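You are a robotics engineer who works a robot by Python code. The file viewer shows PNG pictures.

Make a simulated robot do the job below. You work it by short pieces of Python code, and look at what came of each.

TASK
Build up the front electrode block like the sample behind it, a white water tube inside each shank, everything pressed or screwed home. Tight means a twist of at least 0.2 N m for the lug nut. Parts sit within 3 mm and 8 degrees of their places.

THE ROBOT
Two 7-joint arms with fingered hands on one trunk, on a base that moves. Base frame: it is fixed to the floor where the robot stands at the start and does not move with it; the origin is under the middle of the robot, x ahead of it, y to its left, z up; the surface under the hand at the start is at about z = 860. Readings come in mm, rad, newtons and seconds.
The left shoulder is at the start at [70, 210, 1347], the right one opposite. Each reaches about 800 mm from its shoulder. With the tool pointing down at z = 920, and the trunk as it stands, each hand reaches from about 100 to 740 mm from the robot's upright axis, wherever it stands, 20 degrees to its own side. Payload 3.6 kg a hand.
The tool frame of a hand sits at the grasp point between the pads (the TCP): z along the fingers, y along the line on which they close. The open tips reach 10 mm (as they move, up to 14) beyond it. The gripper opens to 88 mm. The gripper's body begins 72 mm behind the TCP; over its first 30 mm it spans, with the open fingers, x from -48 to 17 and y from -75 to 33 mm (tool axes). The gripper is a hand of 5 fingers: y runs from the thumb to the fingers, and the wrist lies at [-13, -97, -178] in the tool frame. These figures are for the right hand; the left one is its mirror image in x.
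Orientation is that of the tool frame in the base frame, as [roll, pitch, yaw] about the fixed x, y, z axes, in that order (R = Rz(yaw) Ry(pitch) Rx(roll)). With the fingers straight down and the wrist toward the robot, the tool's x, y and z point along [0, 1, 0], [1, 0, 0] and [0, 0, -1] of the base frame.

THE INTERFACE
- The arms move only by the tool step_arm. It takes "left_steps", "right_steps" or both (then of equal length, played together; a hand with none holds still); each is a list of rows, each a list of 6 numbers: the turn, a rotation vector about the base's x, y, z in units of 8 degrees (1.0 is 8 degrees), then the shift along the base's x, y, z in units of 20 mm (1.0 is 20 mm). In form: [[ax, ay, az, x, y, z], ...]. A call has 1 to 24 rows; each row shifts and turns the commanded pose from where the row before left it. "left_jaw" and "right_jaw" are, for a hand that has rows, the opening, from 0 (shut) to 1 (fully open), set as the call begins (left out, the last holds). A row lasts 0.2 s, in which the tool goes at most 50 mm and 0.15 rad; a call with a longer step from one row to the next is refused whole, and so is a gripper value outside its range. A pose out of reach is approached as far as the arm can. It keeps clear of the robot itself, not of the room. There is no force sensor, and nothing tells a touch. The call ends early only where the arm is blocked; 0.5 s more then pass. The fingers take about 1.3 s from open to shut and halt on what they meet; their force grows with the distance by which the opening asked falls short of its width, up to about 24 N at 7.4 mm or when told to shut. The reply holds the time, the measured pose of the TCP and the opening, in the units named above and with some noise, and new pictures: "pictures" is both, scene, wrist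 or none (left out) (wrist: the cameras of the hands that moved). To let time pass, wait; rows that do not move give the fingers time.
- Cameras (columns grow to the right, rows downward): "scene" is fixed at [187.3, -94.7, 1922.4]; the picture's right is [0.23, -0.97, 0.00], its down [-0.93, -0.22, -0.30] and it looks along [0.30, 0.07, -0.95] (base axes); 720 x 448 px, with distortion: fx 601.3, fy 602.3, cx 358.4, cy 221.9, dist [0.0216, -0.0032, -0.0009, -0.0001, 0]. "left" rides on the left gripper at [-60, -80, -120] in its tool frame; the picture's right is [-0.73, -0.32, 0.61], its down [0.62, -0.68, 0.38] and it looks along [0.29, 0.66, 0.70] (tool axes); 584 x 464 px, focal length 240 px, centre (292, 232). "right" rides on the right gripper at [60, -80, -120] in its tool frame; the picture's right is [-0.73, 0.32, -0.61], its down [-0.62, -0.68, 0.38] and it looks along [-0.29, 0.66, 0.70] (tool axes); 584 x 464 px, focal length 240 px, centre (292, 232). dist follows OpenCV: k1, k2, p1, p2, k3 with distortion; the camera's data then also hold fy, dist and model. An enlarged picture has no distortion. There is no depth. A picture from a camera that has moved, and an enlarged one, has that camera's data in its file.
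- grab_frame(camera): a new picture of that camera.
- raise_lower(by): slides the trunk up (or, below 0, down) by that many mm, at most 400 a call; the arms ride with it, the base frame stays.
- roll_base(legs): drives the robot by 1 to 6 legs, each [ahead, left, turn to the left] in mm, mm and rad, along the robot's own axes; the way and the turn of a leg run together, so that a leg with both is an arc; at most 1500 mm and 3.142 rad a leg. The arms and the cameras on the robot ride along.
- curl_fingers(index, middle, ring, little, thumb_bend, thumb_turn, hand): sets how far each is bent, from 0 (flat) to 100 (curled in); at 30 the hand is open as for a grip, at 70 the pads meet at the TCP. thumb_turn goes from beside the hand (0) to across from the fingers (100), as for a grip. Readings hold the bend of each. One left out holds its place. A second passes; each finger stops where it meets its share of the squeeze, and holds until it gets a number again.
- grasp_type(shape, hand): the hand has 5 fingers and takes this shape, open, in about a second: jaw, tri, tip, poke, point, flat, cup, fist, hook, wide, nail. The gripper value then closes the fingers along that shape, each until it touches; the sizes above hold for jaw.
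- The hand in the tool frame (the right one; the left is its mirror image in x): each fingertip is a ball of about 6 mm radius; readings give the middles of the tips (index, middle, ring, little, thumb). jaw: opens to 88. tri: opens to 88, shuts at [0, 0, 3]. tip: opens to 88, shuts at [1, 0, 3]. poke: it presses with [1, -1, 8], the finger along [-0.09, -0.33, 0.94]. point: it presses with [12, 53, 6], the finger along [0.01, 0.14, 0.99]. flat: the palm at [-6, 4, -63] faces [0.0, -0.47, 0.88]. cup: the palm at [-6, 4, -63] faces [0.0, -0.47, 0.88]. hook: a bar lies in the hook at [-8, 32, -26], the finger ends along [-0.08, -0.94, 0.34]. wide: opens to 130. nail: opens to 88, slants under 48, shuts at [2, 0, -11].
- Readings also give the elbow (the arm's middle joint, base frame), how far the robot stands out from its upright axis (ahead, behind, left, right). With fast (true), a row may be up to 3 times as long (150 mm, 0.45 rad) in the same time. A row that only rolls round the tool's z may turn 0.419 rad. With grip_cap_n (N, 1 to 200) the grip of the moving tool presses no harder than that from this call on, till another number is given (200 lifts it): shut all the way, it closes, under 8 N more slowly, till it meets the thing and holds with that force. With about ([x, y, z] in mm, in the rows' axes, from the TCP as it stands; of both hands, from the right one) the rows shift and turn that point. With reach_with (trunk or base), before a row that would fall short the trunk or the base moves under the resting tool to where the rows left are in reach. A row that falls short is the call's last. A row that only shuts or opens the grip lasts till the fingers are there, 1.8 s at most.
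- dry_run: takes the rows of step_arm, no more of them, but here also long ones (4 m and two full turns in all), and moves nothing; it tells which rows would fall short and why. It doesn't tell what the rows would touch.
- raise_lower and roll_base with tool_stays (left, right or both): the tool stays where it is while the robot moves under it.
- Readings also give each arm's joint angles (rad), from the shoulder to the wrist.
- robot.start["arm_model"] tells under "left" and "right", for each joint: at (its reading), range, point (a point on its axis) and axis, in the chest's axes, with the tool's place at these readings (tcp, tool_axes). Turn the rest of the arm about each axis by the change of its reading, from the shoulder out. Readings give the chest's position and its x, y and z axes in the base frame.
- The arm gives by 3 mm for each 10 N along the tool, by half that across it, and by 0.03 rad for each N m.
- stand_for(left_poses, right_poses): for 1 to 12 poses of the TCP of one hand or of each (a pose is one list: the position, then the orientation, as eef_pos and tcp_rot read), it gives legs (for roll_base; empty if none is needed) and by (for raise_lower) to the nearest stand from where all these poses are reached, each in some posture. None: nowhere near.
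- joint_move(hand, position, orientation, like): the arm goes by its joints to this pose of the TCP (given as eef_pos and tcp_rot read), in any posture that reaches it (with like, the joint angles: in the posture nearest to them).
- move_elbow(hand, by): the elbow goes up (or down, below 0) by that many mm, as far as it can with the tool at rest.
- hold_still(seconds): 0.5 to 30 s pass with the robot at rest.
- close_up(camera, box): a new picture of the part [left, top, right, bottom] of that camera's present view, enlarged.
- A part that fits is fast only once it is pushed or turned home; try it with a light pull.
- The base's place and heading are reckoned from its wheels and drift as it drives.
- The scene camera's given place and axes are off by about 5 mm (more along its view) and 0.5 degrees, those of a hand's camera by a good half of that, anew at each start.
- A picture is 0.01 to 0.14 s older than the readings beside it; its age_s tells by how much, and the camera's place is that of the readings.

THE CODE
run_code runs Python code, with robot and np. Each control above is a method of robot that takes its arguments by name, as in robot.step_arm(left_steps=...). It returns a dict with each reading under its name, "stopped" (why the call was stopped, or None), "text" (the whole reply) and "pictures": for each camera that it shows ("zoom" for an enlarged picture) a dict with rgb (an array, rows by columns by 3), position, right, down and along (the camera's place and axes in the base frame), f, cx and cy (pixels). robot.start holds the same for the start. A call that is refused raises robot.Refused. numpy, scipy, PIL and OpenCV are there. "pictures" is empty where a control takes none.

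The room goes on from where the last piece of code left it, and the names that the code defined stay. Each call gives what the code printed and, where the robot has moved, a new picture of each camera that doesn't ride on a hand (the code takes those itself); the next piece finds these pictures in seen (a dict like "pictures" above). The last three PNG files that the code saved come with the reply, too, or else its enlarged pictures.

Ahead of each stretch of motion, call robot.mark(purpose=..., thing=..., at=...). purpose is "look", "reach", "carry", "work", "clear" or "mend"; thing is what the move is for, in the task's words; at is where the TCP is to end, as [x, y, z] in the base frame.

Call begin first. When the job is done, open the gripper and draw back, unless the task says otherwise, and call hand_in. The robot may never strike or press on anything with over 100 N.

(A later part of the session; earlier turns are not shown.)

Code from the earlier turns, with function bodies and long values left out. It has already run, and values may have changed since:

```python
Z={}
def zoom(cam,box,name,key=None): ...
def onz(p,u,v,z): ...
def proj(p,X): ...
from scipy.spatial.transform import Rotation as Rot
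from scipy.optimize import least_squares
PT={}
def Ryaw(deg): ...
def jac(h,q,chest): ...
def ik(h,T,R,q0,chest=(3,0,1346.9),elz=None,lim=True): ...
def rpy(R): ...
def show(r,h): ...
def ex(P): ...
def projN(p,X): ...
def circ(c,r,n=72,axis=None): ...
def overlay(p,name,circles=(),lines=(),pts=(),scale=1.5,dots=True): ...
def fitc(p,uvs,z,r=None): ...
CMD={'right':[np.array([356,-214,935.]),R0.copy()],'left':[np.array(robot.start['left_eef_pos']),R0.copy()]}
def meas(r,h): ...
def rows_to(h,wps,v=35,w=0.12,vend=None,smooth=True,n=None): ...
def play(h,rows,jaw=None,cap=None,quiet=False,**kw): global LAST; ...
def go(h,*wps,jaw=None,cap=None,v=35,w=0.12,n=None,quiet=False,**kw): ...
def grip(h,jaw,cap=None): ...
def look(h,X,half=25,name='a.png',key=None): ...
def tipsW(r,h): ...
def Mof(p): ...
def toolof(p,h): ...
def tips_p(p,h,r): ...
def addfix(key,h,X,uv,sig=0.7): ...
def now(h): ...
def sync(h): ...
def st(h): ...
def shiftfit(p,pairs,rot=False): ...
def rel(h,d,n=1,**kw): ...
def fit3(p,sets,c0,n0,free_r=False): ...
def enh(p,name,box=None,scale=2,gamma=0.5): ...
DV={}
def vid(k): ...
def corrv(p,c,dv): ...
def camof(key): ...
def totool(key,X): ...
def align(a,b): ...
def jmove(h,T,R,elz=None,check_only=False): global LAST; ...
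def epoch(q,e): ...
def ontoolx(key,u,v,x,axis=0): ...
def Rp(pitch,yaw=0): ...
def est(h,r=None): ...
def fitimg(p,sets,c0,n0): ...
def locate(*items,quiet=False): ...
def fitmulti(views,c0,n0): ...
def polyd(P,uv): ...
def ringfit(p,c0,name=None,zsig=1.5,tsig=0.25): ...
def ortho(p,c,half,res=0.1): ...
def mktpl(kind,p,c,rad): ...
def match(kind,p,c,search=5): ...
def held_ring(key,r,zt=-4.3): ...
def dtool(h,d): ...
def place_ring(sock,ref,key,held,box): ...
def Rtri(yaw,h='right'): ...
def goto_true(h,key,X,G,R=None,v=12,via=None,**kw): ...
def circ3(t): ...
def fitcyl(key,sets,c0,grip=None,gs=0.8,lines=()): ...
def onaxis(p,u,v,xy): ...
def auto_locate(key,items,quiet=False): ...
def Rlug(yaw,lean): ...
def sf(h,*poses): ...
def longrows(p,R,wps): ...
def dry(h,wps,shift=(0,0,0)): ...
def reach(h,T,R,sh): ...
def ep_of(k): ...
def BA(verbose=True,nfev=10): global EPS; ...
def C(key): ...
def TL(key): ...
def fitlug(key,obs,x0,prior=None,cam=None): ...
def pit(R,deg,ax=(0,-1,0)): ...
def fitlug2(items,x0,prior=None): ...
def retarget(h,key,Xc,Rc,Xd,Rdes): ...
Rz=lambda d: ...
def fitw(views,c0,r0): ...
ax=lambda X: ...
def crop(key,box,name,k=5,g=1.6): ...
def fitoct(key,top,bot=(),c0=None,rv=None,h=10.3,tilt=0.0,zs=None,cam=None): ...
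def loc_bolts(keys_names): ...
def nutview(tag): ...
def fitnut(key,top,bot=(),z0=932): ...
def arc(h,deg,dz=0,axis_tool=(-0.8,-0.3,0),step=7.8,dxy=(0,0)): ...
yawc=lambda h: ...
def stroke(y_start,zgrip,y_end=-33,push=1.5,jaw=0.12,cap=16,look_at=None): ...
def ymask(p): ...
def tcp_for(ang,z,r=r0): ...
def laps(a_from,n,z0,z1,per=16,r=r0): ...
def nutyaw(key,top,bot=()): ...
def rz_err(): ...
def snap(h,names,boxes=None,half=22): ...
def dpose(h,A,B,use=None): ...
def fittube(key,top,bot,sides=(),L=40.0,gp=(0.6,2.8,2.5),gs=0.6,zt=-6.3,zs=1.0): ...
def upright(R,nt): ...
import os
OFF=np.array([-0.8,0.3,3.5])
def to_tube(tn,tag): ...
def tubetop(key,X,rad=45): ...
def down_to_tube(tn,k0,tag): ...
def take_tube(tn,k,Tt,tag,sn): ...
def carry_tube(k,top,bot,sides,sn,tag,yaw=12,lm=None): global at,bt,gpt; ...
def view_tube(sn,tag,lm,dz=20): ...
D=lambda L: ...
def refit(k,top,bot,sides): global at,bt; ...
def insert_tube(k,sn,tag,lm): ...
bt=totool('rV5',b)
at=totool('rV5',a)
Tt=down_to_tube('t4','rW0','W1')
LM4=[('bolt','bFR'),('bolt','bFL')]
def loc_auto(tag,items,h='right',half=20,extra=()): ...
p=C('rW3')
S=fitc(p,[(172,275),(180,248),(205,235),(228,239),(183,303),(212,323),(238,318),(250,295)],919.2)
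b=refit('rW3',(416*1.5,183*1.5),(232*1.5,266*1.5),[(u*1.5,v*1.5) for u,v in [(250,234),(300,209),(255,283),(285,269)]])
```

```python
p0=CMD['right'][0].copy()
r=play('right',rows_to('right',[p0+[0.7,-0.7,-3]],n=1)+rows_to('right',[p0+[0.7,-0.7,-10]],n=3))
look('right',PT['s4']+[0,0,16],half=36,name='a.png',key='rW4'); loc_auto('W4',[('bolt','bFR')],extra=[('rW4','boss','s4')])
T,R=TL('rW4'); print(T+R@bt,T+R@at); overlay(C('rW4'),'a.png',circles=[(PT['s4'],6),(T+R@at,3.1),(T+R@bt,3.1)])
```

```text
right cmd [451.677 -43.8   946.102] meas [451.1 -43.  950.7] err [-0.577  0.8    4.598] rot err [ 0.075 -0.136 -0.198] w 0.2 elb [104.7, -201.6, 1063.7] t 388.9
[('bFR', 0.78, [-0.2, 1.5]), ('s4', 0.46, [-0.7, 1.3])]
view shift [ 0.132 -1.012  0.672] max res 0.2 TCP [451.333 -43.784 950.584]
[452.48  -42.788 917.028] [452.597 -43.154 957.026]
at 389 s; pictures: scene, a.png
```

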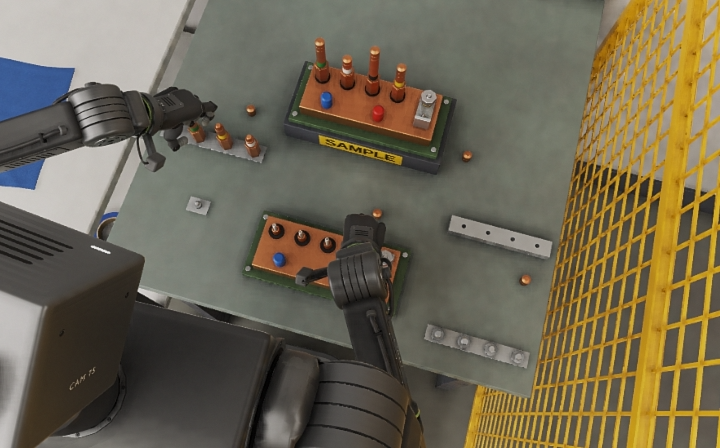

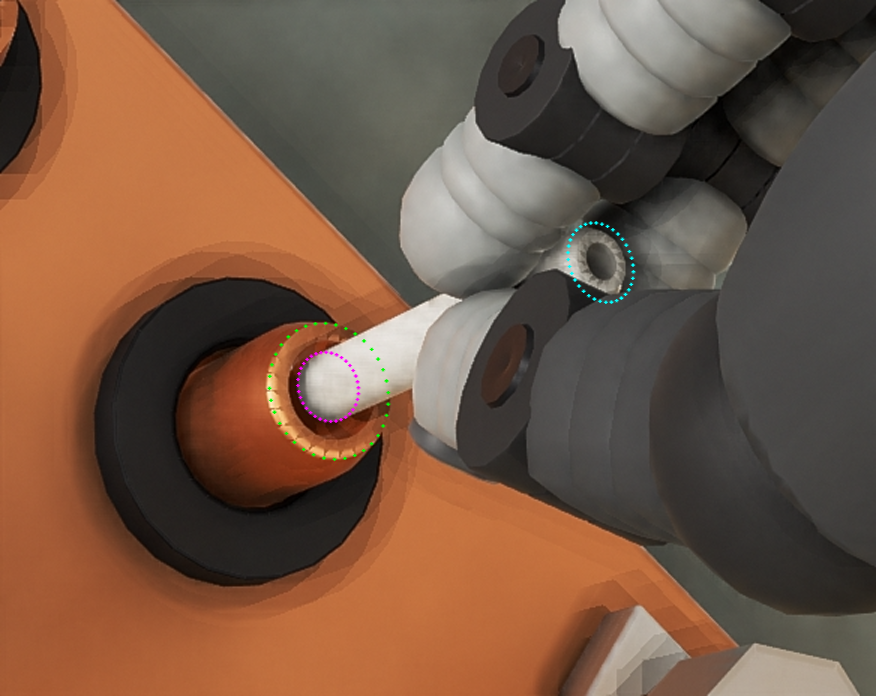

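```python
p0=CMD['right'][0].copy()
r=go('right',p0+[-0.5,0.2,-4],p0+[-0.9,0.4,-17],n=5)
look('right',PT['s4']+[0,0,10],half=36,name='b.png',key='rW5')
robot.mark(purpose='clear',thing='white water tube',at=[451,-42,958])
r=play('right',[[0]*6],jaw=0.2,cap=12,quiet=True)
r=go('right',CMD['right'][0]+[0,0,26],v=14,quiet=True)
look('right',PT['s4']+[0,0,14],half=36,name='a.png',key='rW6'); loc_auto('W6',[('bolt','bFR')])
uv,s=tubetop('rW6',np.array([*PT['s4'][:2],940.9])); print(onaxis(C('rW6'),*uv,PT['s4']),s)
overlay(C('rW6'),'a.png',circles=[(PT['s4'],6),(np.array([*PT['s4'][:2],940.9]),3.1)])
```

```text
right cmd [450.777 -43.4   929.102] meas [451.  -44.2 932.7] err [ 0.223 -0.8    3.598] rot err [ 0.139 -0.185 -0.141] w 1.0 elb [97.7, -200.9, 1066.9] t 390.5
[('bFR', 0.8, [-2.1, -0.9])]
view shift [ 2.081  0.712 -0.268] max res 0.3 TCP [450.387 -44.404 957.144]
(array([450.809, -42.849, 941.204]), np.float64(0.44637260608360263)) 109.19305347648454
at 392 s; pictures: scene, b.png, a.png
```

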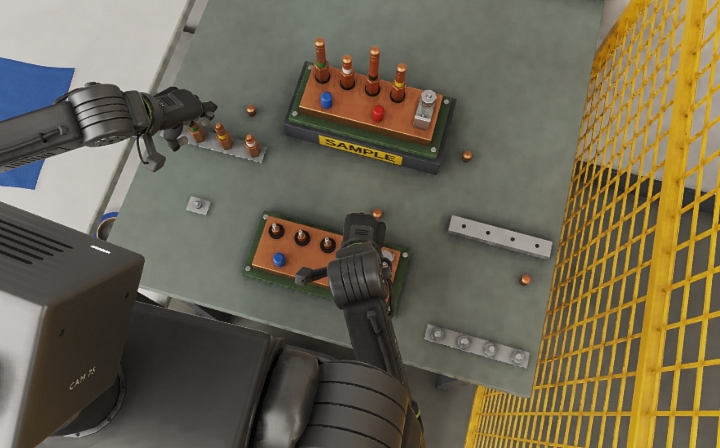

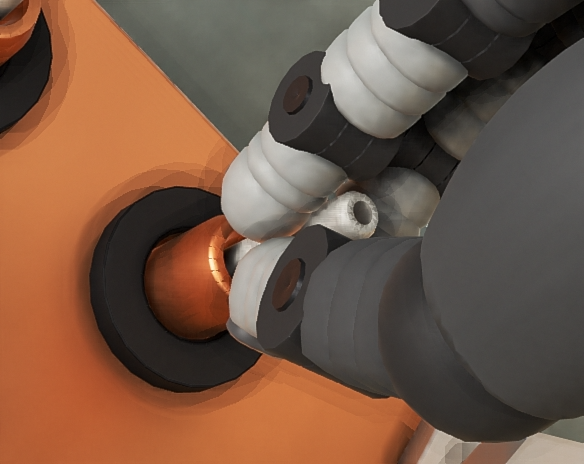

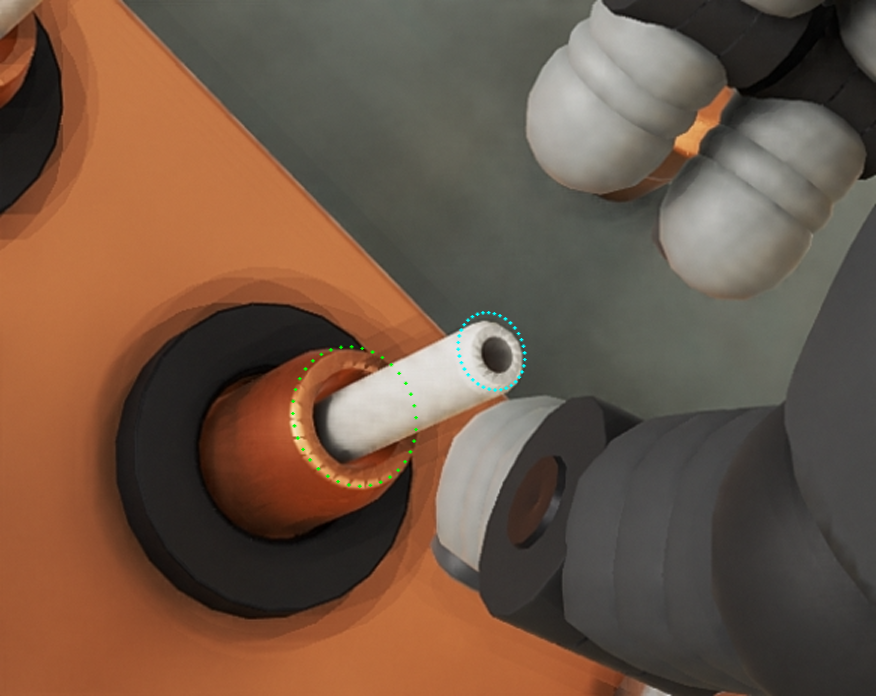

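```python
robot.mark(purpose='reach',thing='copper cap',at=[539.7,-65.5,873])
r=go('right',((500,-52,955),Rtri(16)),((532,-63,935),Rtri(24)),(np.array([*PT['cap2'][:2],905])-OFF,Rtri(25)),v=30,jaw=0.36); print(r['stands out'])
Z['rX0']=robot.grab_frame(camera='right')['pictures']['right']; overlay(C('rX0'),'a.png',pts=[PT[k] for k in ['cap2','s2','s3','s4','tw']])
z=zoom('scene',[295,30,415,110],'b.png','sS1')
z=zoom('scene',[150,90,270,170],'c.png','sS2')
```

```text
right cmd [540.544 -65.757 901.5  ] meas [540.8 -68.3 905.7] err [ 0.256 -2.543  4.2  ] rot err [-0.199 -0.257  0.091] w 32.5 elb [180.9, -239.4, 1072.6] t 394.1
[503.0, 267.0, 511.0, 423.0]
at 394 s; pictures: scene, a.png, b.png, c.png
```

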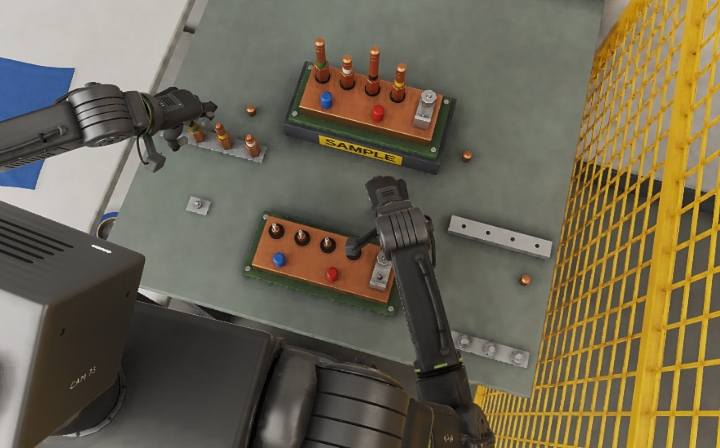

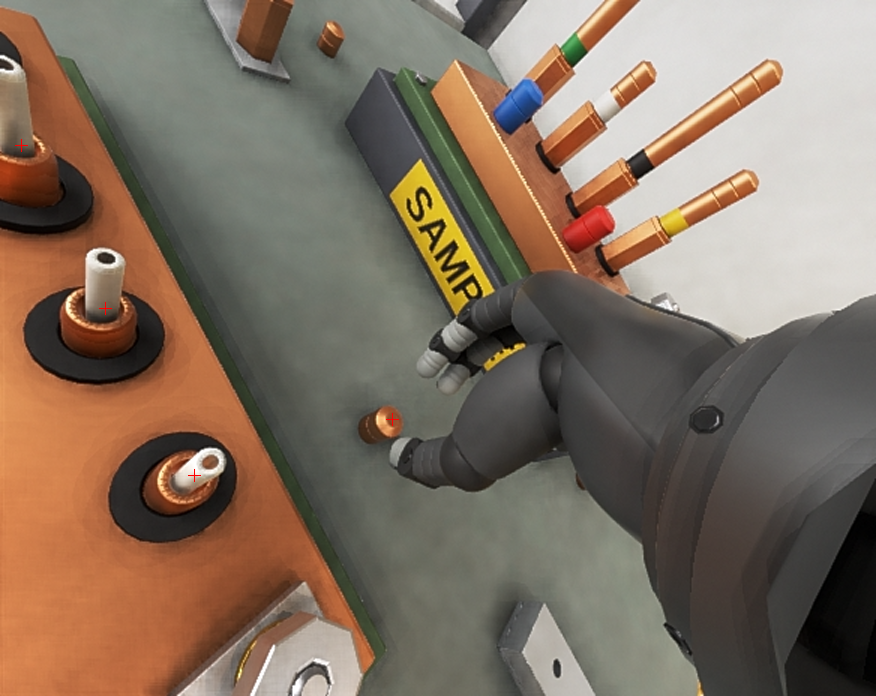

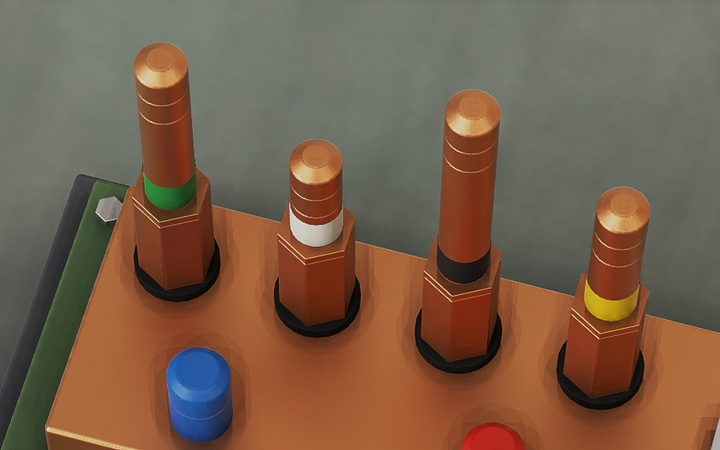

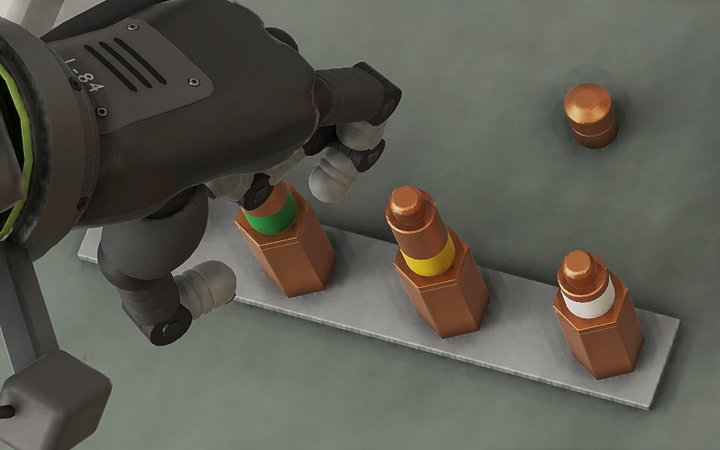

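```python
p=C('lL0b'); W=PT['tw']; print(W,PT['st2'],PT['ty'],PT['tg'],PT['tk'])
Vb=np.array([onz(p,u,v,863.5) for u,v in [(396,305),(334,270),(315,206)]]); d=Vb[:,:2]-W[:2]; print(np.linalg.norm(d,axis=1),np.degrees(np.arctan2(d[:,1],d[:,0]))%60)
for z in (898,900,902,904,906):
    V=np.array([onz(p,u,v,z) for u,v in [(381,243),(457,281),(507,240),(414,139)]]); d=V[:,:2]-W[:2]; print(z,np.linalg.norm(d,axis=1),np.degrees(np.arctan2(d[:,1],d[:,0]))%60)
sh=[(407,180),(420,150),(445,142),(430,222),(465,241),(500,232),(514,205)]
for z in (916,918,920,922): print(z,fitc(p,sh,z))
tp=[(443,170),(460,153),(490,160),(508,190),(495,208),(460,203)]
for z in (927,928,929): print(z,fitc(p,tp,z))
for yw in (-20,-30,-40,-50):
    R=Rtri(yw,'left')
    print(yw,dry('left',[((605,195,960),R),((609,188.5,915),R),((609,188.5,990),R),((455,51,1005),R),((455,51,950),R)]),dry('left',[((611,243,1000),R),((451,-42,1020),R),((451,-42,965),R)]),dry('left',[((615,353,1020),R),((615,353,955),R),((615,353,1030),R),((453,4,1075),R),((453,4,995),R)]))
```

```text
[609.387 188.646 929.831] [592.451 169.303 863.541] [611.633 243.504 944.572] [613.771 297.832 960.041] [616.008 352.736 975.509]
[12.147 11.46  12.027] [ 0.917 58.482 53.775]
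898 [10.781 11.955 14.64  14.019] [58.554  8.95   9.737 43.664]
900 [11.472 12.091 14.    13.447] [58.222  5.437  7.566 46.167]
902 [12.164 12.272 13.382 12.903] [57.927  2.015  5.191 48.887]
904 [12.855 12.495 12.789 12.39 ] [57.664 58.703  2.592 51.84 ]
906 [13.547 12.758 12.225 11.914] [57.428 55.518 59.746 55.037]
916 (array([610.066, 186.916,   8.528]), np.float64(0.4400020701314915))
918 (array([609.735, 187.675,   8.467]), np.float64(0.43687828240837057))
920 (array([609.405, 188.434,   8.407]), np.float64(0.43375449470752514))
922 (array([609.074, 189.193,   8.346]), np.float64(0.4306307069186621))
927 (array([609.802, 187.737,   5.003]), np.float64(0.35239812534246795))
928 (array([609.631, 188.129,   4.985]), np.float64(0.3510963734182653))
929 (array([609.46 , 188.521,   4.966]), np.float64(0.3497946215155192))
-20 ['every row is in reach'] ['every row is in reach'] ['every row is in reach']
-30 ['every row is in reach'] ['left hand would fall short: row 2, 3 (row 2: the arm would meet the other arm; short by 3.0 mm and 0.0 rad; another posture of the arm reaches the last pose; with reach_with the robot looks for a place from which the rows are in reach)'] ['every row is in reach']
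-40 ['every row is in reach'] ['left hand would fall short: row 2, 3 (row 2: the arm would meet the other arm; short by 10.0 mm and 0.0 rad; another posture of the arm reaches the last pose; with reach_with the robot looks for a place from which the rows are in reach)'] ['every row is in reach']
-50 ['every row is in reach'] ['left hand would fall short: row 2, 3 (row 2: the arm would meet the other arm; short by 16.0 mm and 0.0 rad; another posture of the arm reaches the last pose; with reach_with the robot looks for a place from which the rows are in reach)'] ['every row is in reach']
at 394 s; pictures: scene
```

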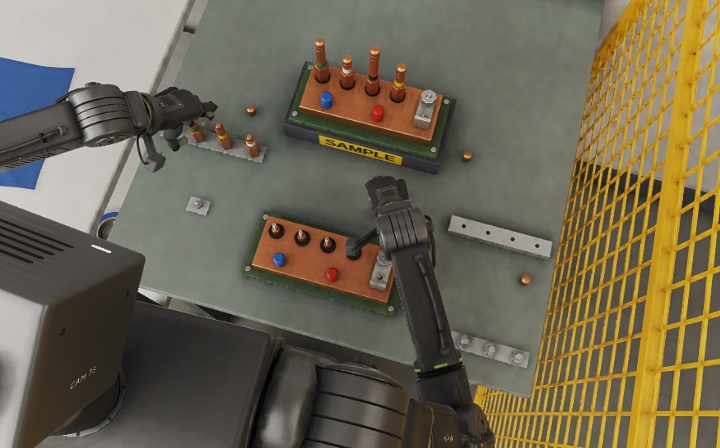

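```python
OFFL=0.6*np.array([-1.0,-2.1,-1.8])
robot.mark(purpose='reach',thing='white shank',at=[609.4,188.6,915.5])
r=robot.grasp_type(shape='tri',hand='left'); LAST=r
RS=Rtri(-25,'left')
r=go('left',((596,205,975),RS),((609.4,188.6,948),RS),v=26,jaw=0.36,cap=20); print(r['left_fingertips'])
Z['lS0f']=robot.grab_frame(camera='left')['pictures']['left']; overlay(C('lS0f'),'b.png',pts=[PT[k] for k in ['tw','ty','st1','st2','SbFL','bBL','cap1']])
look('left',(609.4,188.6,897),half=48,name='a.png',key='lS0')
```

```text
left cmd [609.4 188.6 948. ] meas [607.6 189.9 948.9] err [-1.8  1.3  0.9] rot err [-0.068  0.12  -0.058] w 30.6 elb [339.6, 471.7, 1132.0] t 397.1
[[-6.4, 20.9, 3.1], [6.8, 22.0, 2.8], [21.3, -4.9, -46.9], [30.0, -6.0, -52.1], [0.0, -21.1, 2.1]]
at 397 s; pictures: scene, b.png, a.png
```

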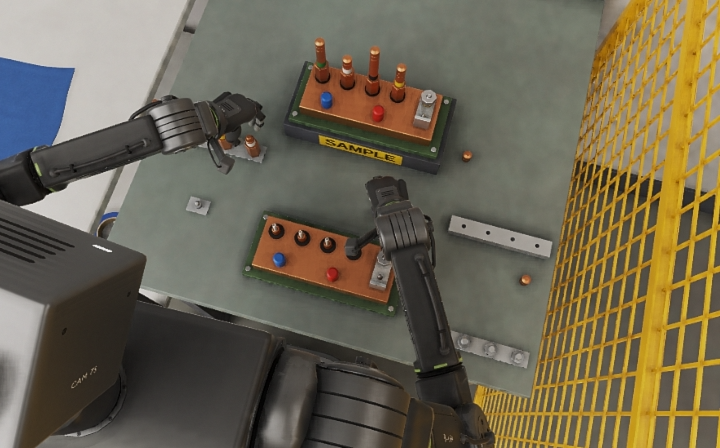

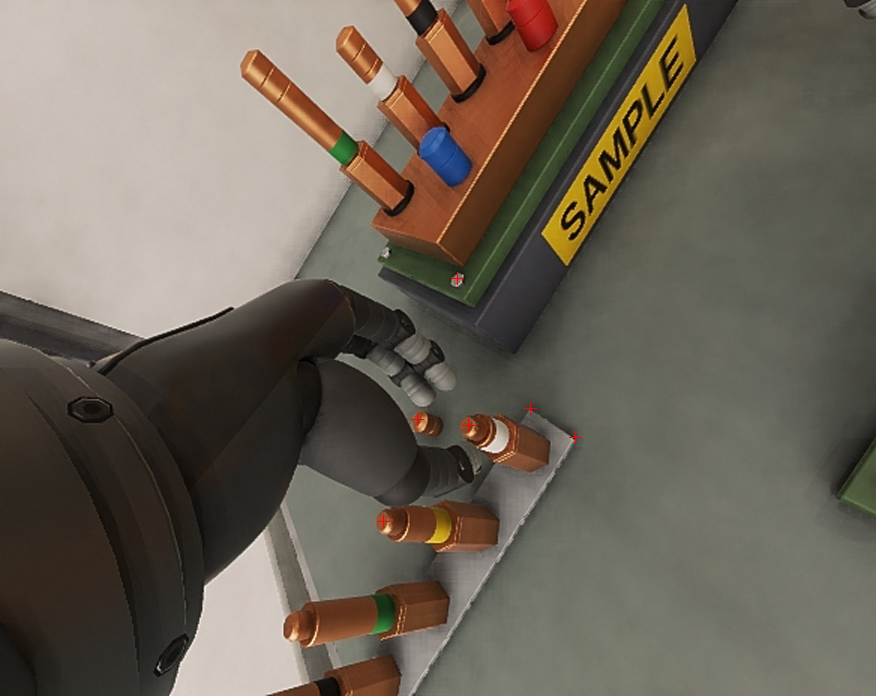

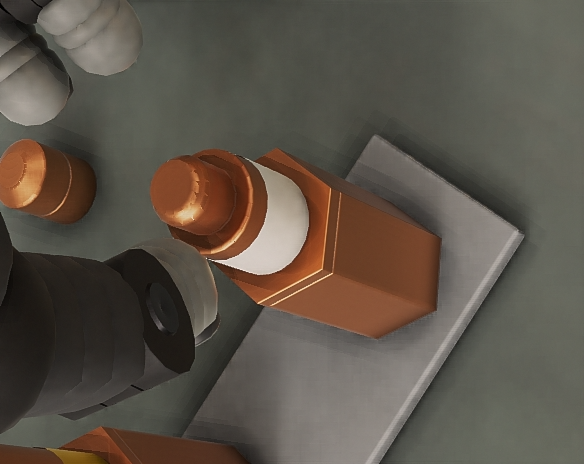

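```python
SH={'r':12.7,'h':41.0}; SL={'white':66.3,'yellow':81.1,'green':96.5,'black':112.0}
def shank_pts(x,L,r=None,h=None):
    r=r or SH['r']; h=h or SH['h']; R=Rot.from_rotvec([x[4],x[5],0]).as_matrix(); a=x[3]+np.arange(6)*np.pi/3
    V=np.stack([r*np.cos(a),r*np.sin(a),0*a],1); return x[:3]+V@R.T, x[:3]+(V+[0,0,h])@R.T, x[:3]+R[:,2]*L, R[:,2]
def fitshank(views,L,x0,prior,free=False,grip=None):
    """views: (key,bottom vertices,top vertices,tip)"""
    cams=[C(v[0]) for v in views]
    def f(x):
        B,Tp,tip,n=shank_pts(x,L,*(x[6:8] if free else (None,None))); e=[]
        for p,(k,bot,top,tp) in zip(cams,views):
            for P,Ls in ((projN(p,B),bot),(projN(p,Tp),top)):
                for uv in Ls:
                    d=P-np.array(uv,float); e+=list(d[np.argmin((d**2).sum(1))]/1.5)
            if tp is not None: e+=list((proj(p,tip)-tp)/2.5)
        if grip is not None:
            G,sg=grip; g=G-x[:3]; e+=list((g-n*(g@n))/sg)
        return np.array(e+list((x[:6]-x0)/prior))
    s=least_squares(f,list(x0)+([SH['r'],SH['h']] if free else []),x_scale=[1,1,1,.05,.02,.02]+([1,1] if free else []),loss='soft_l1')
    x=s.x; n=shank_pts(x,L)[3]; print('bottom',x[:3],'yaw',round(np.degrees(x[3]),1),'lean',np.degrees(n[:2]),x[6:],'res',np.abs(s.fun).max().round(1)); return x[:6]
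def ov_shank(key,x,L,name,extra=()):
    B,Tp,tip,n=shank_pts(x,L); overlay(C(key),name,pts=list(B)+list(Tp),circles=[(tip,4,n)]+list(extra))
locate(('lS0',{'st1':(376,135),'st2':(521,234),'cap1':(12,170)}))
x0=np.array([609.4,188.6,863.5,np.radians(-2.5),0,0])
xs=fitshank([('lS0',[(440,238),(437,310),(377,338)],[(278,148),(331,187),(323,269),(258,304)],(175,189))],66.3,x0,np.array([3,3,.1,.2,1e-4,1e-4]),free=True)
```

```text
view shift [ 0.37  -0.741 -0.217] max res 1.7 TCP [610.335 188.677 946.087]
bottom [610.798 188.318 863.494] yaw -2.3 lean [-0.  0.] [12.439 39.56 ] res 2.1
at 397 s; pictures: none, as the robot has not moved
```

```python
SH={'r':12.5,'h':40.0}
GS=np.array([0.2,0.5,2.7])+OFFL
Xg=np.array([xs[0],xs[1],912.3])
r=goto_true('left','lS0',Xg,GS,v=13)
look('left',(610.6,188.4,893),half=48,name='a.png',key='lS1')
ov_shank('lS1',xs,66.3,'a.png',extra=[(PT['st2'],1),(PT['st1'],1)])
```

```text
left cmd [610.649 188.243 915.87 ] meas [610.3 186.9 915. ] err [-0.349 -1.343 -0.87 ] rot err [-0.068  0.12  -0.058] w 31.1 elb [332.7, 461.8, 1120.7] t 398.3
at 398 s; pictures: scene, a.png
```

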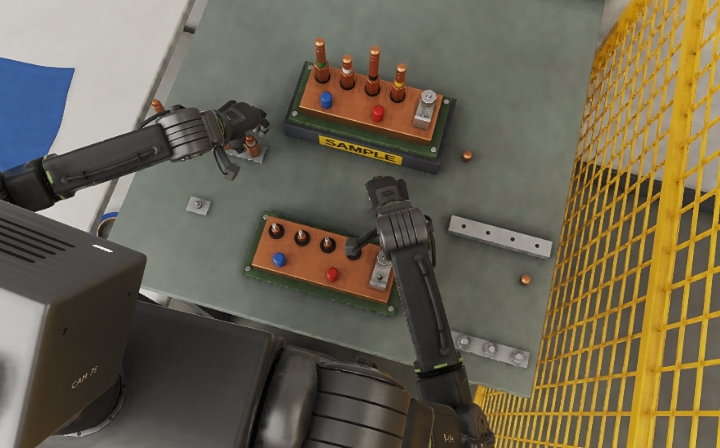

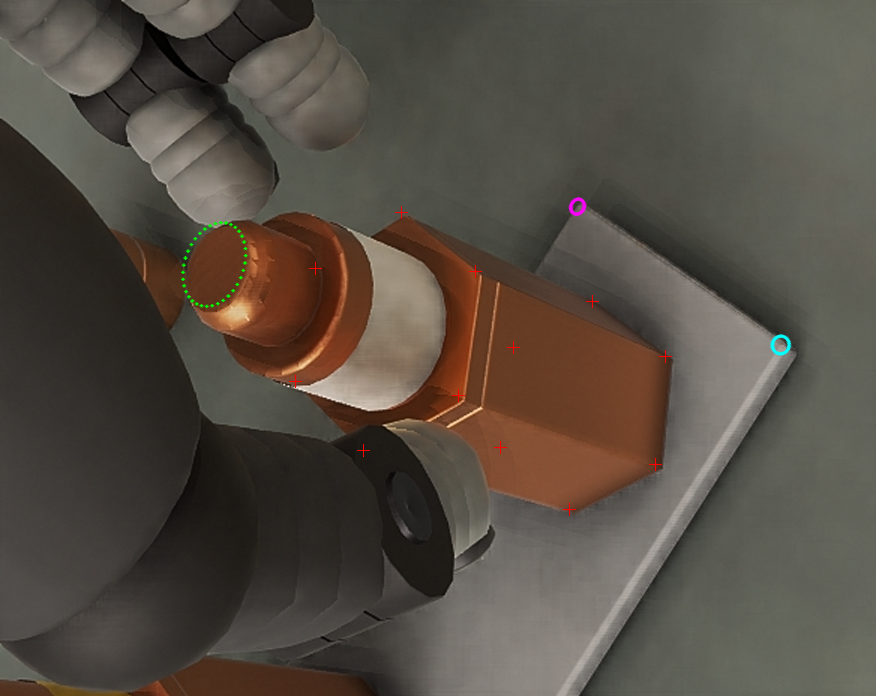

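```python
def loc_shank(key,x,L,bot,top,tip=None,extra={}):
    B,Tp,tp,n=shank_pts(x,L); p=C(key); pairs=dict(extra)
    for P,Ls in ((B,bot),(Tp,top)):
        U=projN(p,P)
        for uv in Ls: pairs[tuple(P[np.argmin(((U-uv)**2).sum(1))])]=uv
    if tip is not None: pairs[tuple(tp)]=tip
    locate((key,pairs))
loc_shank('lS1',xs,66.3,D([(671,358),(662,468),(572,513)]),D([(406,214),(479,270),(465,400)]),extra={'st2':(791/1.5,349/1.5)})
print(totool('lS1',Xg),GS)
r=goto_true('left','lS1',Xg,GS,n=1,jaw=0.07,cap=14)
r=play('left',[[0]*6]*3,quiet=True); print(r['left_fingertips'],r['left_width'])
robot.mark(purpose='carry',thing='white shank',at=[455,51,955])
r=rel('left',(0,0,30),n=4); print(r['left_fingertips'])
look('left',(610.6,188.4,918),half=48,name='a.png',key='lS2')
```

```text
view shift [ 1.216  0.255 -0.719] max res 1.5 TCP [612.271 186.87  914.704]
[ 0.593 -2.021  2.368] [-0.4  -0.76  1.62]
left cmd [609.961 189.693 915.123] meas [609.9 188.5 915.7] err [-0.061 -1.193  0.577] rot err [-0.068  0.12  -0.058] w 12.4 elb [335.3, 465.3, 1122.8] t 399.9
[[-6.7, 11.1, 2.6], [8.7, 10.8, 2.0], [21.1, -4.8, -55.2], [30.4, -5.2, -58.2], [0.2, -10.0, 0.8]] 12.8
left cmd [609.961 189.693 945.123] meas [608.5 188.5 943.6] err [-1.461 -1.193 -1.523] rot err [-0.068  0.12  -0.058] w 10.2 elb [336.6, 470.1, 1130.7] t 402.1
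[[-6.7, 11.1, 2.6], [8.1, 11.1, 2.9], [20.5, -3.9, -54.8], [31.3, -5.2, -59.9], [0.6, -10.1, 2.5]]
at 402 s; pictures: scene, a.png
```

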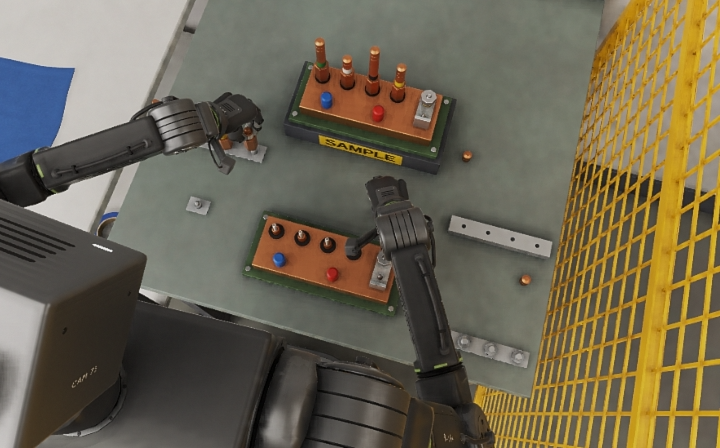

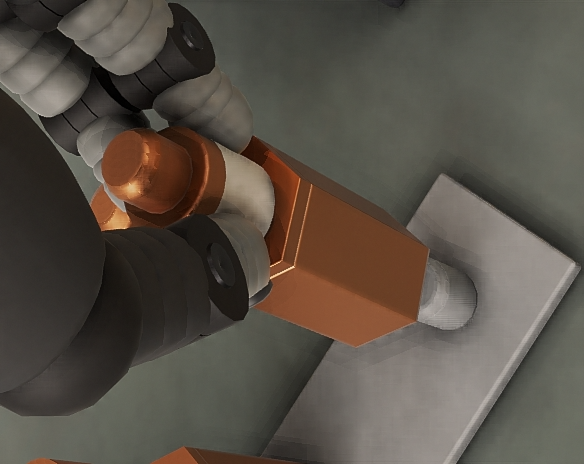

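```python
locate(('lS2',{'st1':(443,173),'st2':(577,264)}))
def held_fit(views,L,xprev,zs=1.0):
    T,R=TL(views[0][0]); t=np.array(LAST['left_fingertips']); g=np.array([0.25*(t[0,0]+t[1,0])+0.5*t[4,0],0.25*(t[0,1]+t[1,1])+0.5*t[4,1]+0.9,2.5])+OFFL
    return fitshank(views,L,xprev,np.array([6,6,zs,.2,.1,.1]),grip=(T+R@g,0.8))
def to_hand(key,x):
    T,R=TL(key); Rw=Rot.from_rotvec([x[4],x[5],0]).as_matrix()@Rot.from_euler('z',x[3]).as_matrix(); return R.T@(x[:3]-T),R.T@Rw
def from_hand(key,H):
    T,R=TL(key); Rw=R@H[1]; n=Rw[:,2]; rv=np.cross([0,0,1.],n); rv*=np.arcsin(np.linalg.norm(rv))/max(np.linalg.norm(rv),1e-9); Y=Rot.from_rotvec(-rv).as_matrix()@Rw
    return np.array([*(T+R@H[0]),np.arctan2(Y[1,0],Y[0,0]),rv[0],rv[1]])
x=held_fit([('lS2',[(429,247),(418,320),(357,347)],[(299,176),(283,260),(253,135)],(124,158))],66.3,xs+[0,0,28.5,0,0,0],zs=1.5)
HS=to_hand('lS2',x); print(HS[0])
def shank_goal(sn,zb,off):
    Rd=Rz(-2.5)@HS[1].T; return np.array([*PT[sn][:2],zb])-Rd@HS[0]-off,Rd
tgt,Rd=shank_goal('s2',949,np.array([0,-1,-1.0]))
wp=[(CMD['left'][0]+[-5,-5,30],RS),((545,130,1008),Rd),(tgt+[14,8,8],Rd),(tgt,Rd)]
print(tgt,dry('left',wp))
r=play('left',rows_to('left',wp,v=28)+[[0]*6]); print(r['left_fingertips'])
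look('left',(455,51,962),half=55,name='a.png',key='lS3')
look('scene',(455,51,950),half=40,name='b.png',key='sS3')
look('right',(455,51,945),half=36,name='c.png',key='rS3')
```

```text
view shift [ 0.233 -0.166 -0.254] max res 0.9 TCP [610.484 188.466 944.261]
bottom [610.01  189.816 893.449] yaw -4.7 lean [ 1.556 -2.278] [] res 1.0
[-0.839 -2.394 50.768]
[ 454.238   52.854 1000.819] ['every row is in reach']
left cmd [ 454.238   52.854 1000.819] meas [ 454.7   53.3 1003.9] err [0.462 0.446 3.081] rot err [-0.007  0.145 -0.072] w 9.8 elb [479.6, 342.1, 1290.0] t 404.8
[[-6.7, 11.1, 2.6], [7.9, 10.2, 1.4], [20.5, -3.9, -54.8], [31.3, -5.2, -59.9], [0.6, -10.1, 2.5]]
at 405 s; pictures: scene, a.png, b.png, c.png
```

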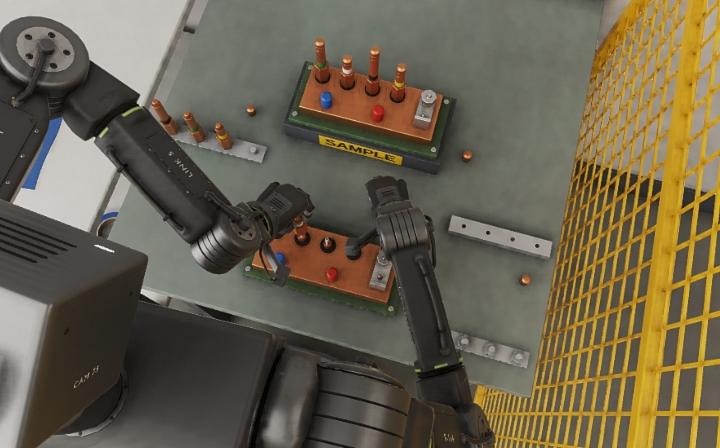

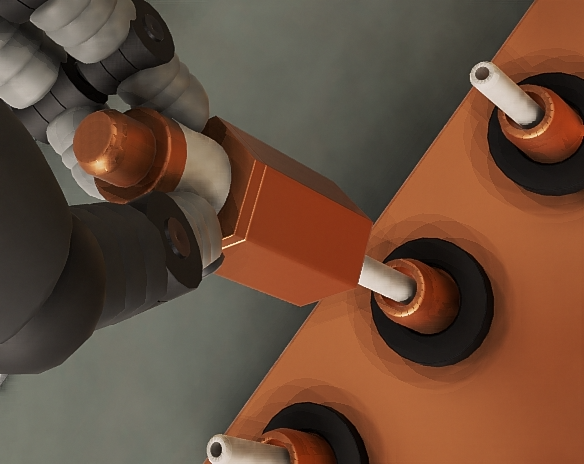

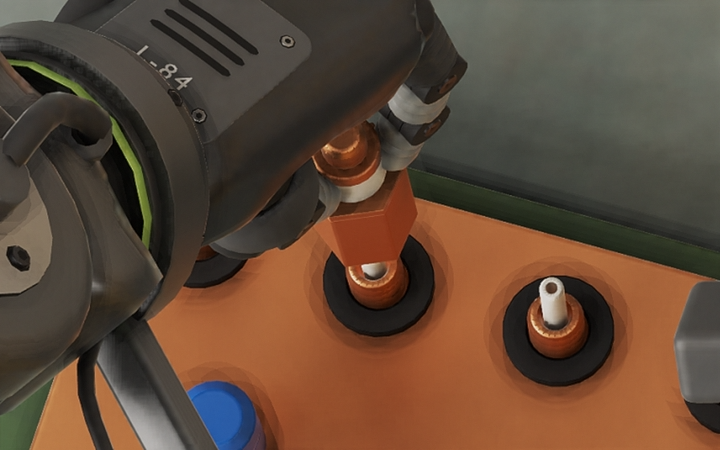

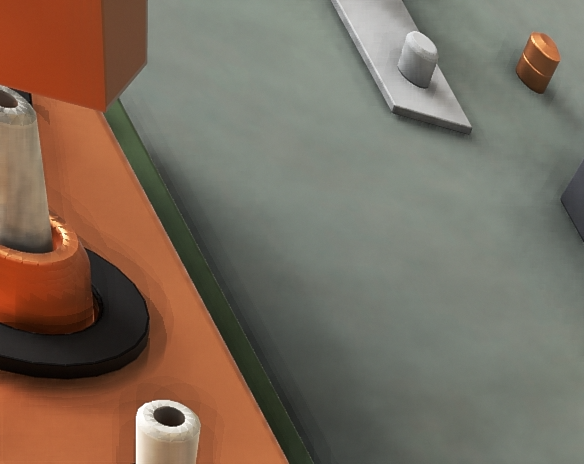

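```python
for s_ in ('s1','s2','s3','s4'): PT['u'+s_[1]]=np.array([*PT[s_][:2],941.0])
look('left',PT['bFL'],half=20,name='x.png',key='lS3b'); os.remove('x.png'); p=C('lS3b'); X,s=match('bolt',p,PT['bFL']); print(X-PT['bFL'],s)
it=[('lS3',{'s2':(402,289),'s3':(528,111)})]
if s>0.6: it.append(('lS3b',{'bFL':proj(p,X)}))
locate(*it)
print(proj(C('sS3'),PT['s3']),proj(C('sS3'),PT['s2']),proj(C('lS3'),PT['u3']),proj(C('lS3'),PT['u1']))
x=held_fit([('lS3',[(372,222),(359,285),(303,306)],[(255,158),(238,234),(216,116)],(93,137)),('sS3',[(345,267),(398,260),(417,213)],[(329,216),(384,207),(406,169)],(341,143))],66.3,from_hand('lS3',HS),zs=1.5)
print(PT['s2']); HS=to_hand('lS3',x); print(HS[0])
ov_shank('lS3',x,66.3,'a.png',extra=[(PT['s2'],6)]); ov_shank('sS3',x,66.3,'b.png',extra=[(PT['s2'],6),(PT['s3'],6)])
```

```text
[-0.3  0.   0. ] 0.4560876488685608
view shift [ 0.809 -0.002  0.273] max res 0.9 TCP [ 456.212   52.648 1003.403]
[555.247 314.863] [373.057 264.121] [488.481  75.445] [217.442 451.334]
bottom [456.484  50.53  953.095] yaw -7.7 lean [-0.194  0.459] [] res 5.2
[455.169  51.218 919.251]
[-2.282 -2.336 50.247]
at 405 s; pictures: a.png, b.png
```

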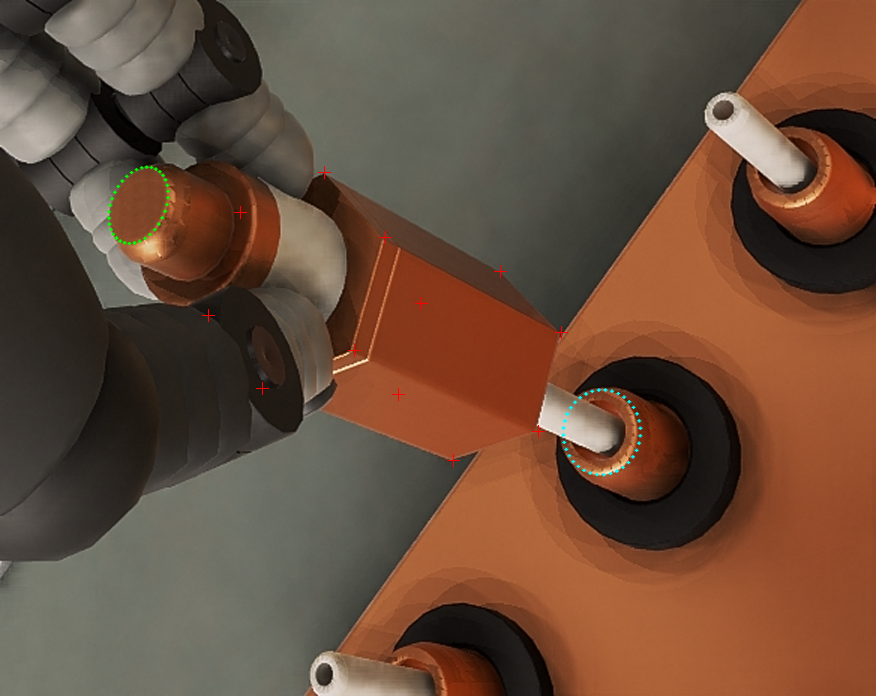

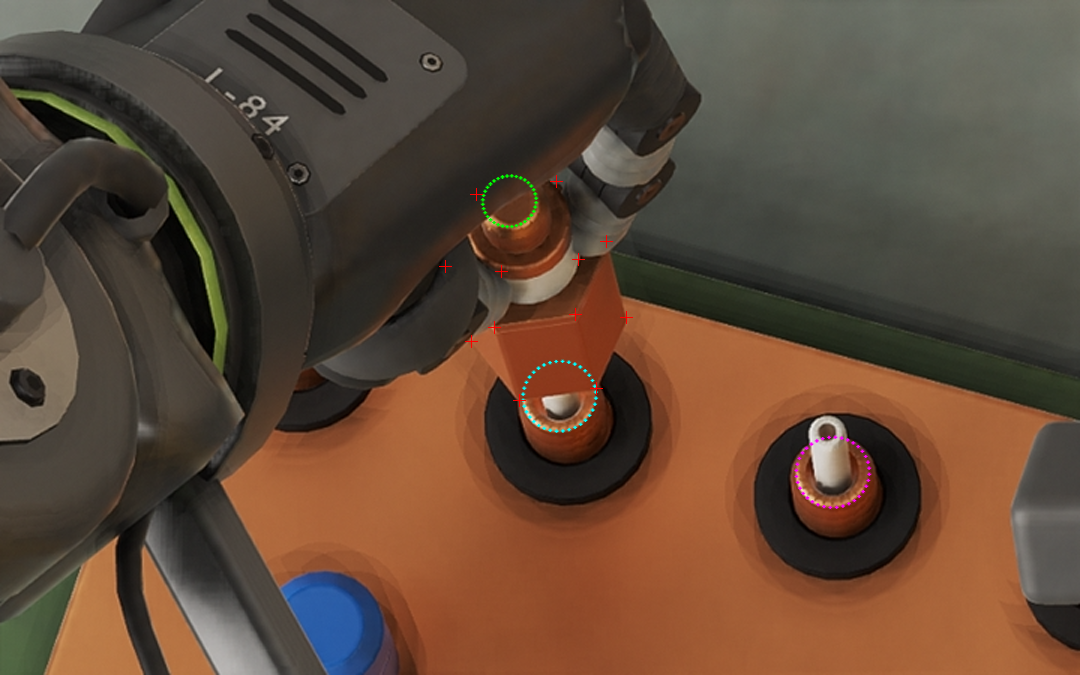

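```python
def Rw_of(x): return Rot.from_rotvec([x[4],x[5],0]).as_matrix()@Rot.from_euler('z',x[3]).as_matrix()
t1=retarget('left','lS3',x[:3],Rw_of(x),[*PT['s2'][:2],946],Rz(-2.0)); t2=(t1[0]-[0,0,23],t1[1])
r=play('left',rows_to('left',[t1],n=2)+rows_to('left',[t2],n=4)); print(r['left_fingertips'])
look('left',(455,51,935),half=55,name='a.png',key='lS4')
look('scene',(455,51,950),half=40,name='b.png',key='sS4')
x=from_hand('lS4',HS); print(x[:3]); ov_shank('lS4',x,66.3,'a.png',extra=[(PT['s3'],6),(PT['s2']-[0,0,15],13.85)])
```

```text
left cmd [452.925  53.12  970.74 ] meas [451.9  52.1 970.8] err [-1.025 -1.02   0.06 ] rot err [ 0.098  0.153 -0.124] w 10.5 elb [480.8, 297.0, 1303.8] t 406.6
[[-6.7, 11.1, 2.6], [7.9, 10.2, 1.4], [20.5, -3.9, -54.8], [31.3, -5.2, -59.9], [0.6, -10.1, 2.5]]
[453.008  51.028 920.758]
at 407 s; pictures: scene, b.png, a.png
```

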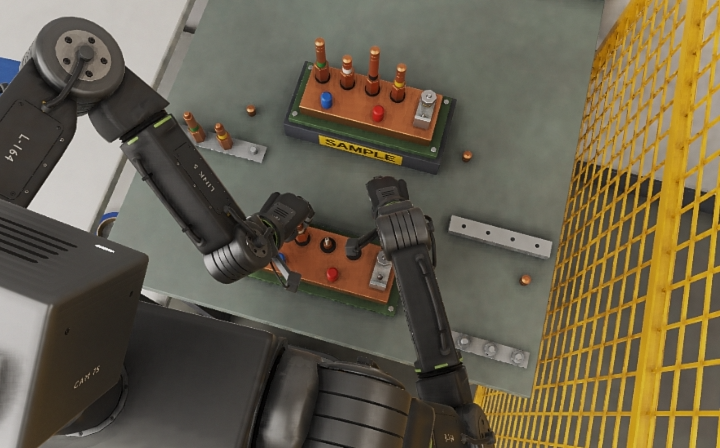

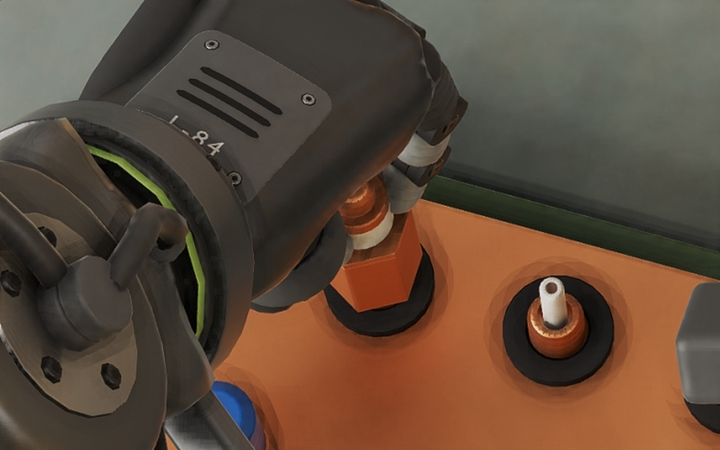

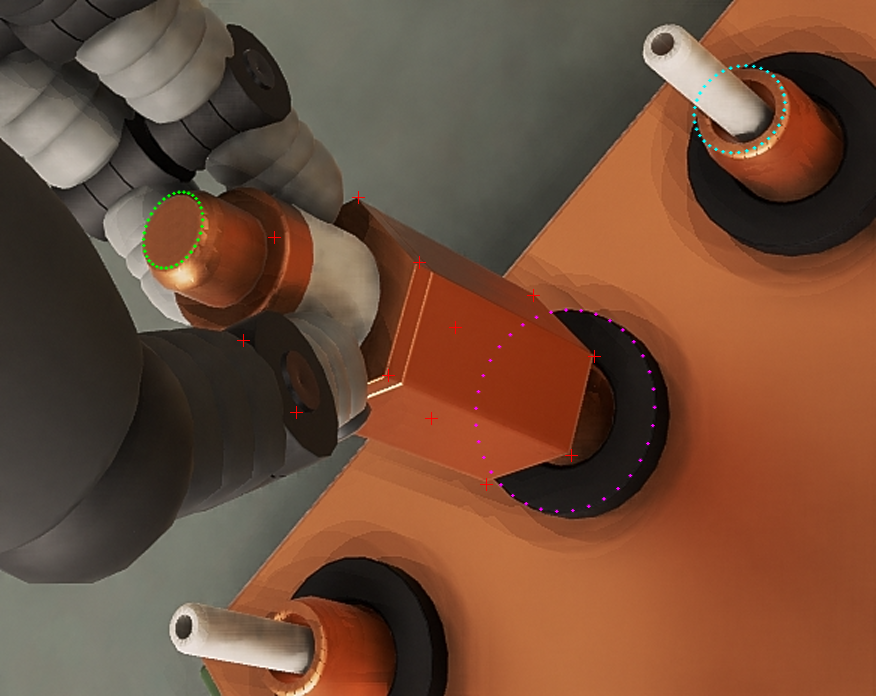

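```python
locate(('lS4',{'s3':(744/1.5,115/1.5),'u1':(184/1.5,627/1.5)}))
x=held_fit([('lS4',D([(593,356),(571,452),(487,480)]),D([(418,262),(389,375),(358,198)]),(174/1.5,230/1.5)),('sS4',[(357,312),(408,301),(423,255)],[(343,265),(396,253)],None)],66.3,from_hand('lS4',HS),zs=1.5)
print(PT['s2']); HS=to_hand('lS4',x); print(HS[0])
```

```text
view shift [ 0.767 -0.217  0.513] max res 0.2 TCP [453.554  52.308 971.601]
bottom [454.59   50.814 920.287] yaw -2.7 lean [0.185 0.12 ] [] res 1.8
[455.169  51.218 919.251]
[-2.053 -1.619 51.279]
at 407 s; pictures: none, as the robot has not moved
```

```python
p0=CMD['left'][0].copy()
r=play('left',rows_to('left',[p0+[0.6,0.4,-0.5]],n=1)+rows_to('left',[p0+[0.7,0.4,-14]],n=5,smooth=False)); print(r['left_fingertips'])
def shank_view(sn,tag,L,z=925,extra=()):
    look('left',(*PT[sn][:2],z),half=55,name='a.png',key='l'+tag)
    x=from_hand('l'+tag,HS); print('if not slipped',x[:3]); ov_shank('l'+tag,x,L,'a.png',extra=[(PT[sn]-[0,0,15],13.85)]+list(extra))
shank_view('s2','S5',66.3,extra=[(PT['s3'],6)])
look('scene',(455,51,950),half=40,name='b.png',key='sS5')
```

```text
left cmd [453.625  53.52  956.74 ] meas [452.8  51.7 957.2] err [-0.825 -1.82   0.46 ] rot err [ 0.098  0.153 -0.124] w 9.4 elb [479.9, 298.7, 1290.1] t 408.3
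[[-6.7, 11.1, 2.6], [6.3, 10.4, 2.8], [20.5, -3.9, -54.8], [31.3, -5.2, -59.9], [0.6, -10.1, 2.5]]
if not slipped [455.437  49.93  904.883]
at 408 s; pictures: scene, a.png, b.png
```

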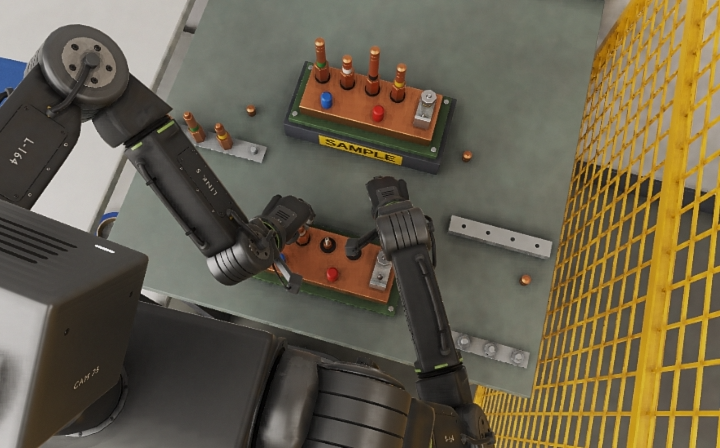

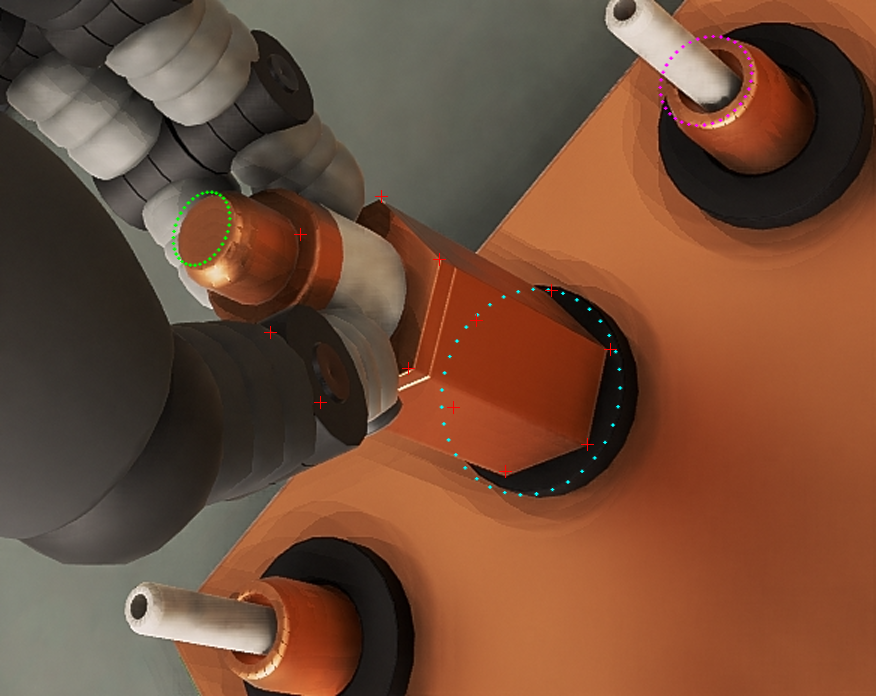

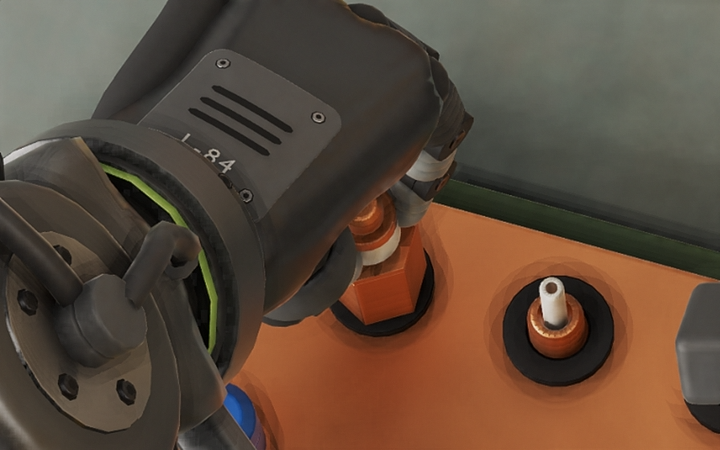

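```python
def seat_fit(views,sn,L):
    return fitshank(views,L,np.array([*PT[sn][:2],906,np.radians(-2.5),0,0]),np.array([.15,.15,20,.3,.01,.01]))
locate(('lS5',{'s3':(712/1.5,84/1.5),'u1':(139/1.5,607/1.5)}))
x=seat_fit([('lS5',D([(607,348),(586,445),(505,476)]),D([(440,260),(411,369),(380,200)]),(205/1.5,229/1.5))],'s2',66.3)
robot.mark(purpose='work',thing='white shank',at=[455,51,953])
r=play('left',[[0]*6],jaw=0.03,cap=24,quiet=True)
r=rel('left',(0,0.3,-10),n=4); print(r['left_fingertips'])
shank_view('s2','S6',66.3,extra=[(PT['s3'],6)])
```

```text
view shift [0.183 0.307 1.406] max res 0.5 TCP [454.572  51.755 957.602]
bottom [455.25   50.962 906.744] yaw -0.3 lean [-0.24  -0.642] [] res 1.7
left cmd [453.625  53.82  946.74 ] meas [452.1  55.  952. ] err [-1.525  1.18   5.26 ] rot err [-0.062  0.023 -0.242] w 8.5 elb [479.7, 298.8, 1292.9] t 410.5
[[-7.2, 13.1, 3.4], [7.6, 2.1, 0.1], [21.0, -3.1, -55.1], [30.4, -5.1, -60.7], [1.3, -5.6, -0.4]]
if not slipped [454.746  51.908 901.126]
at 411 s; pictures: scene, a.png
```

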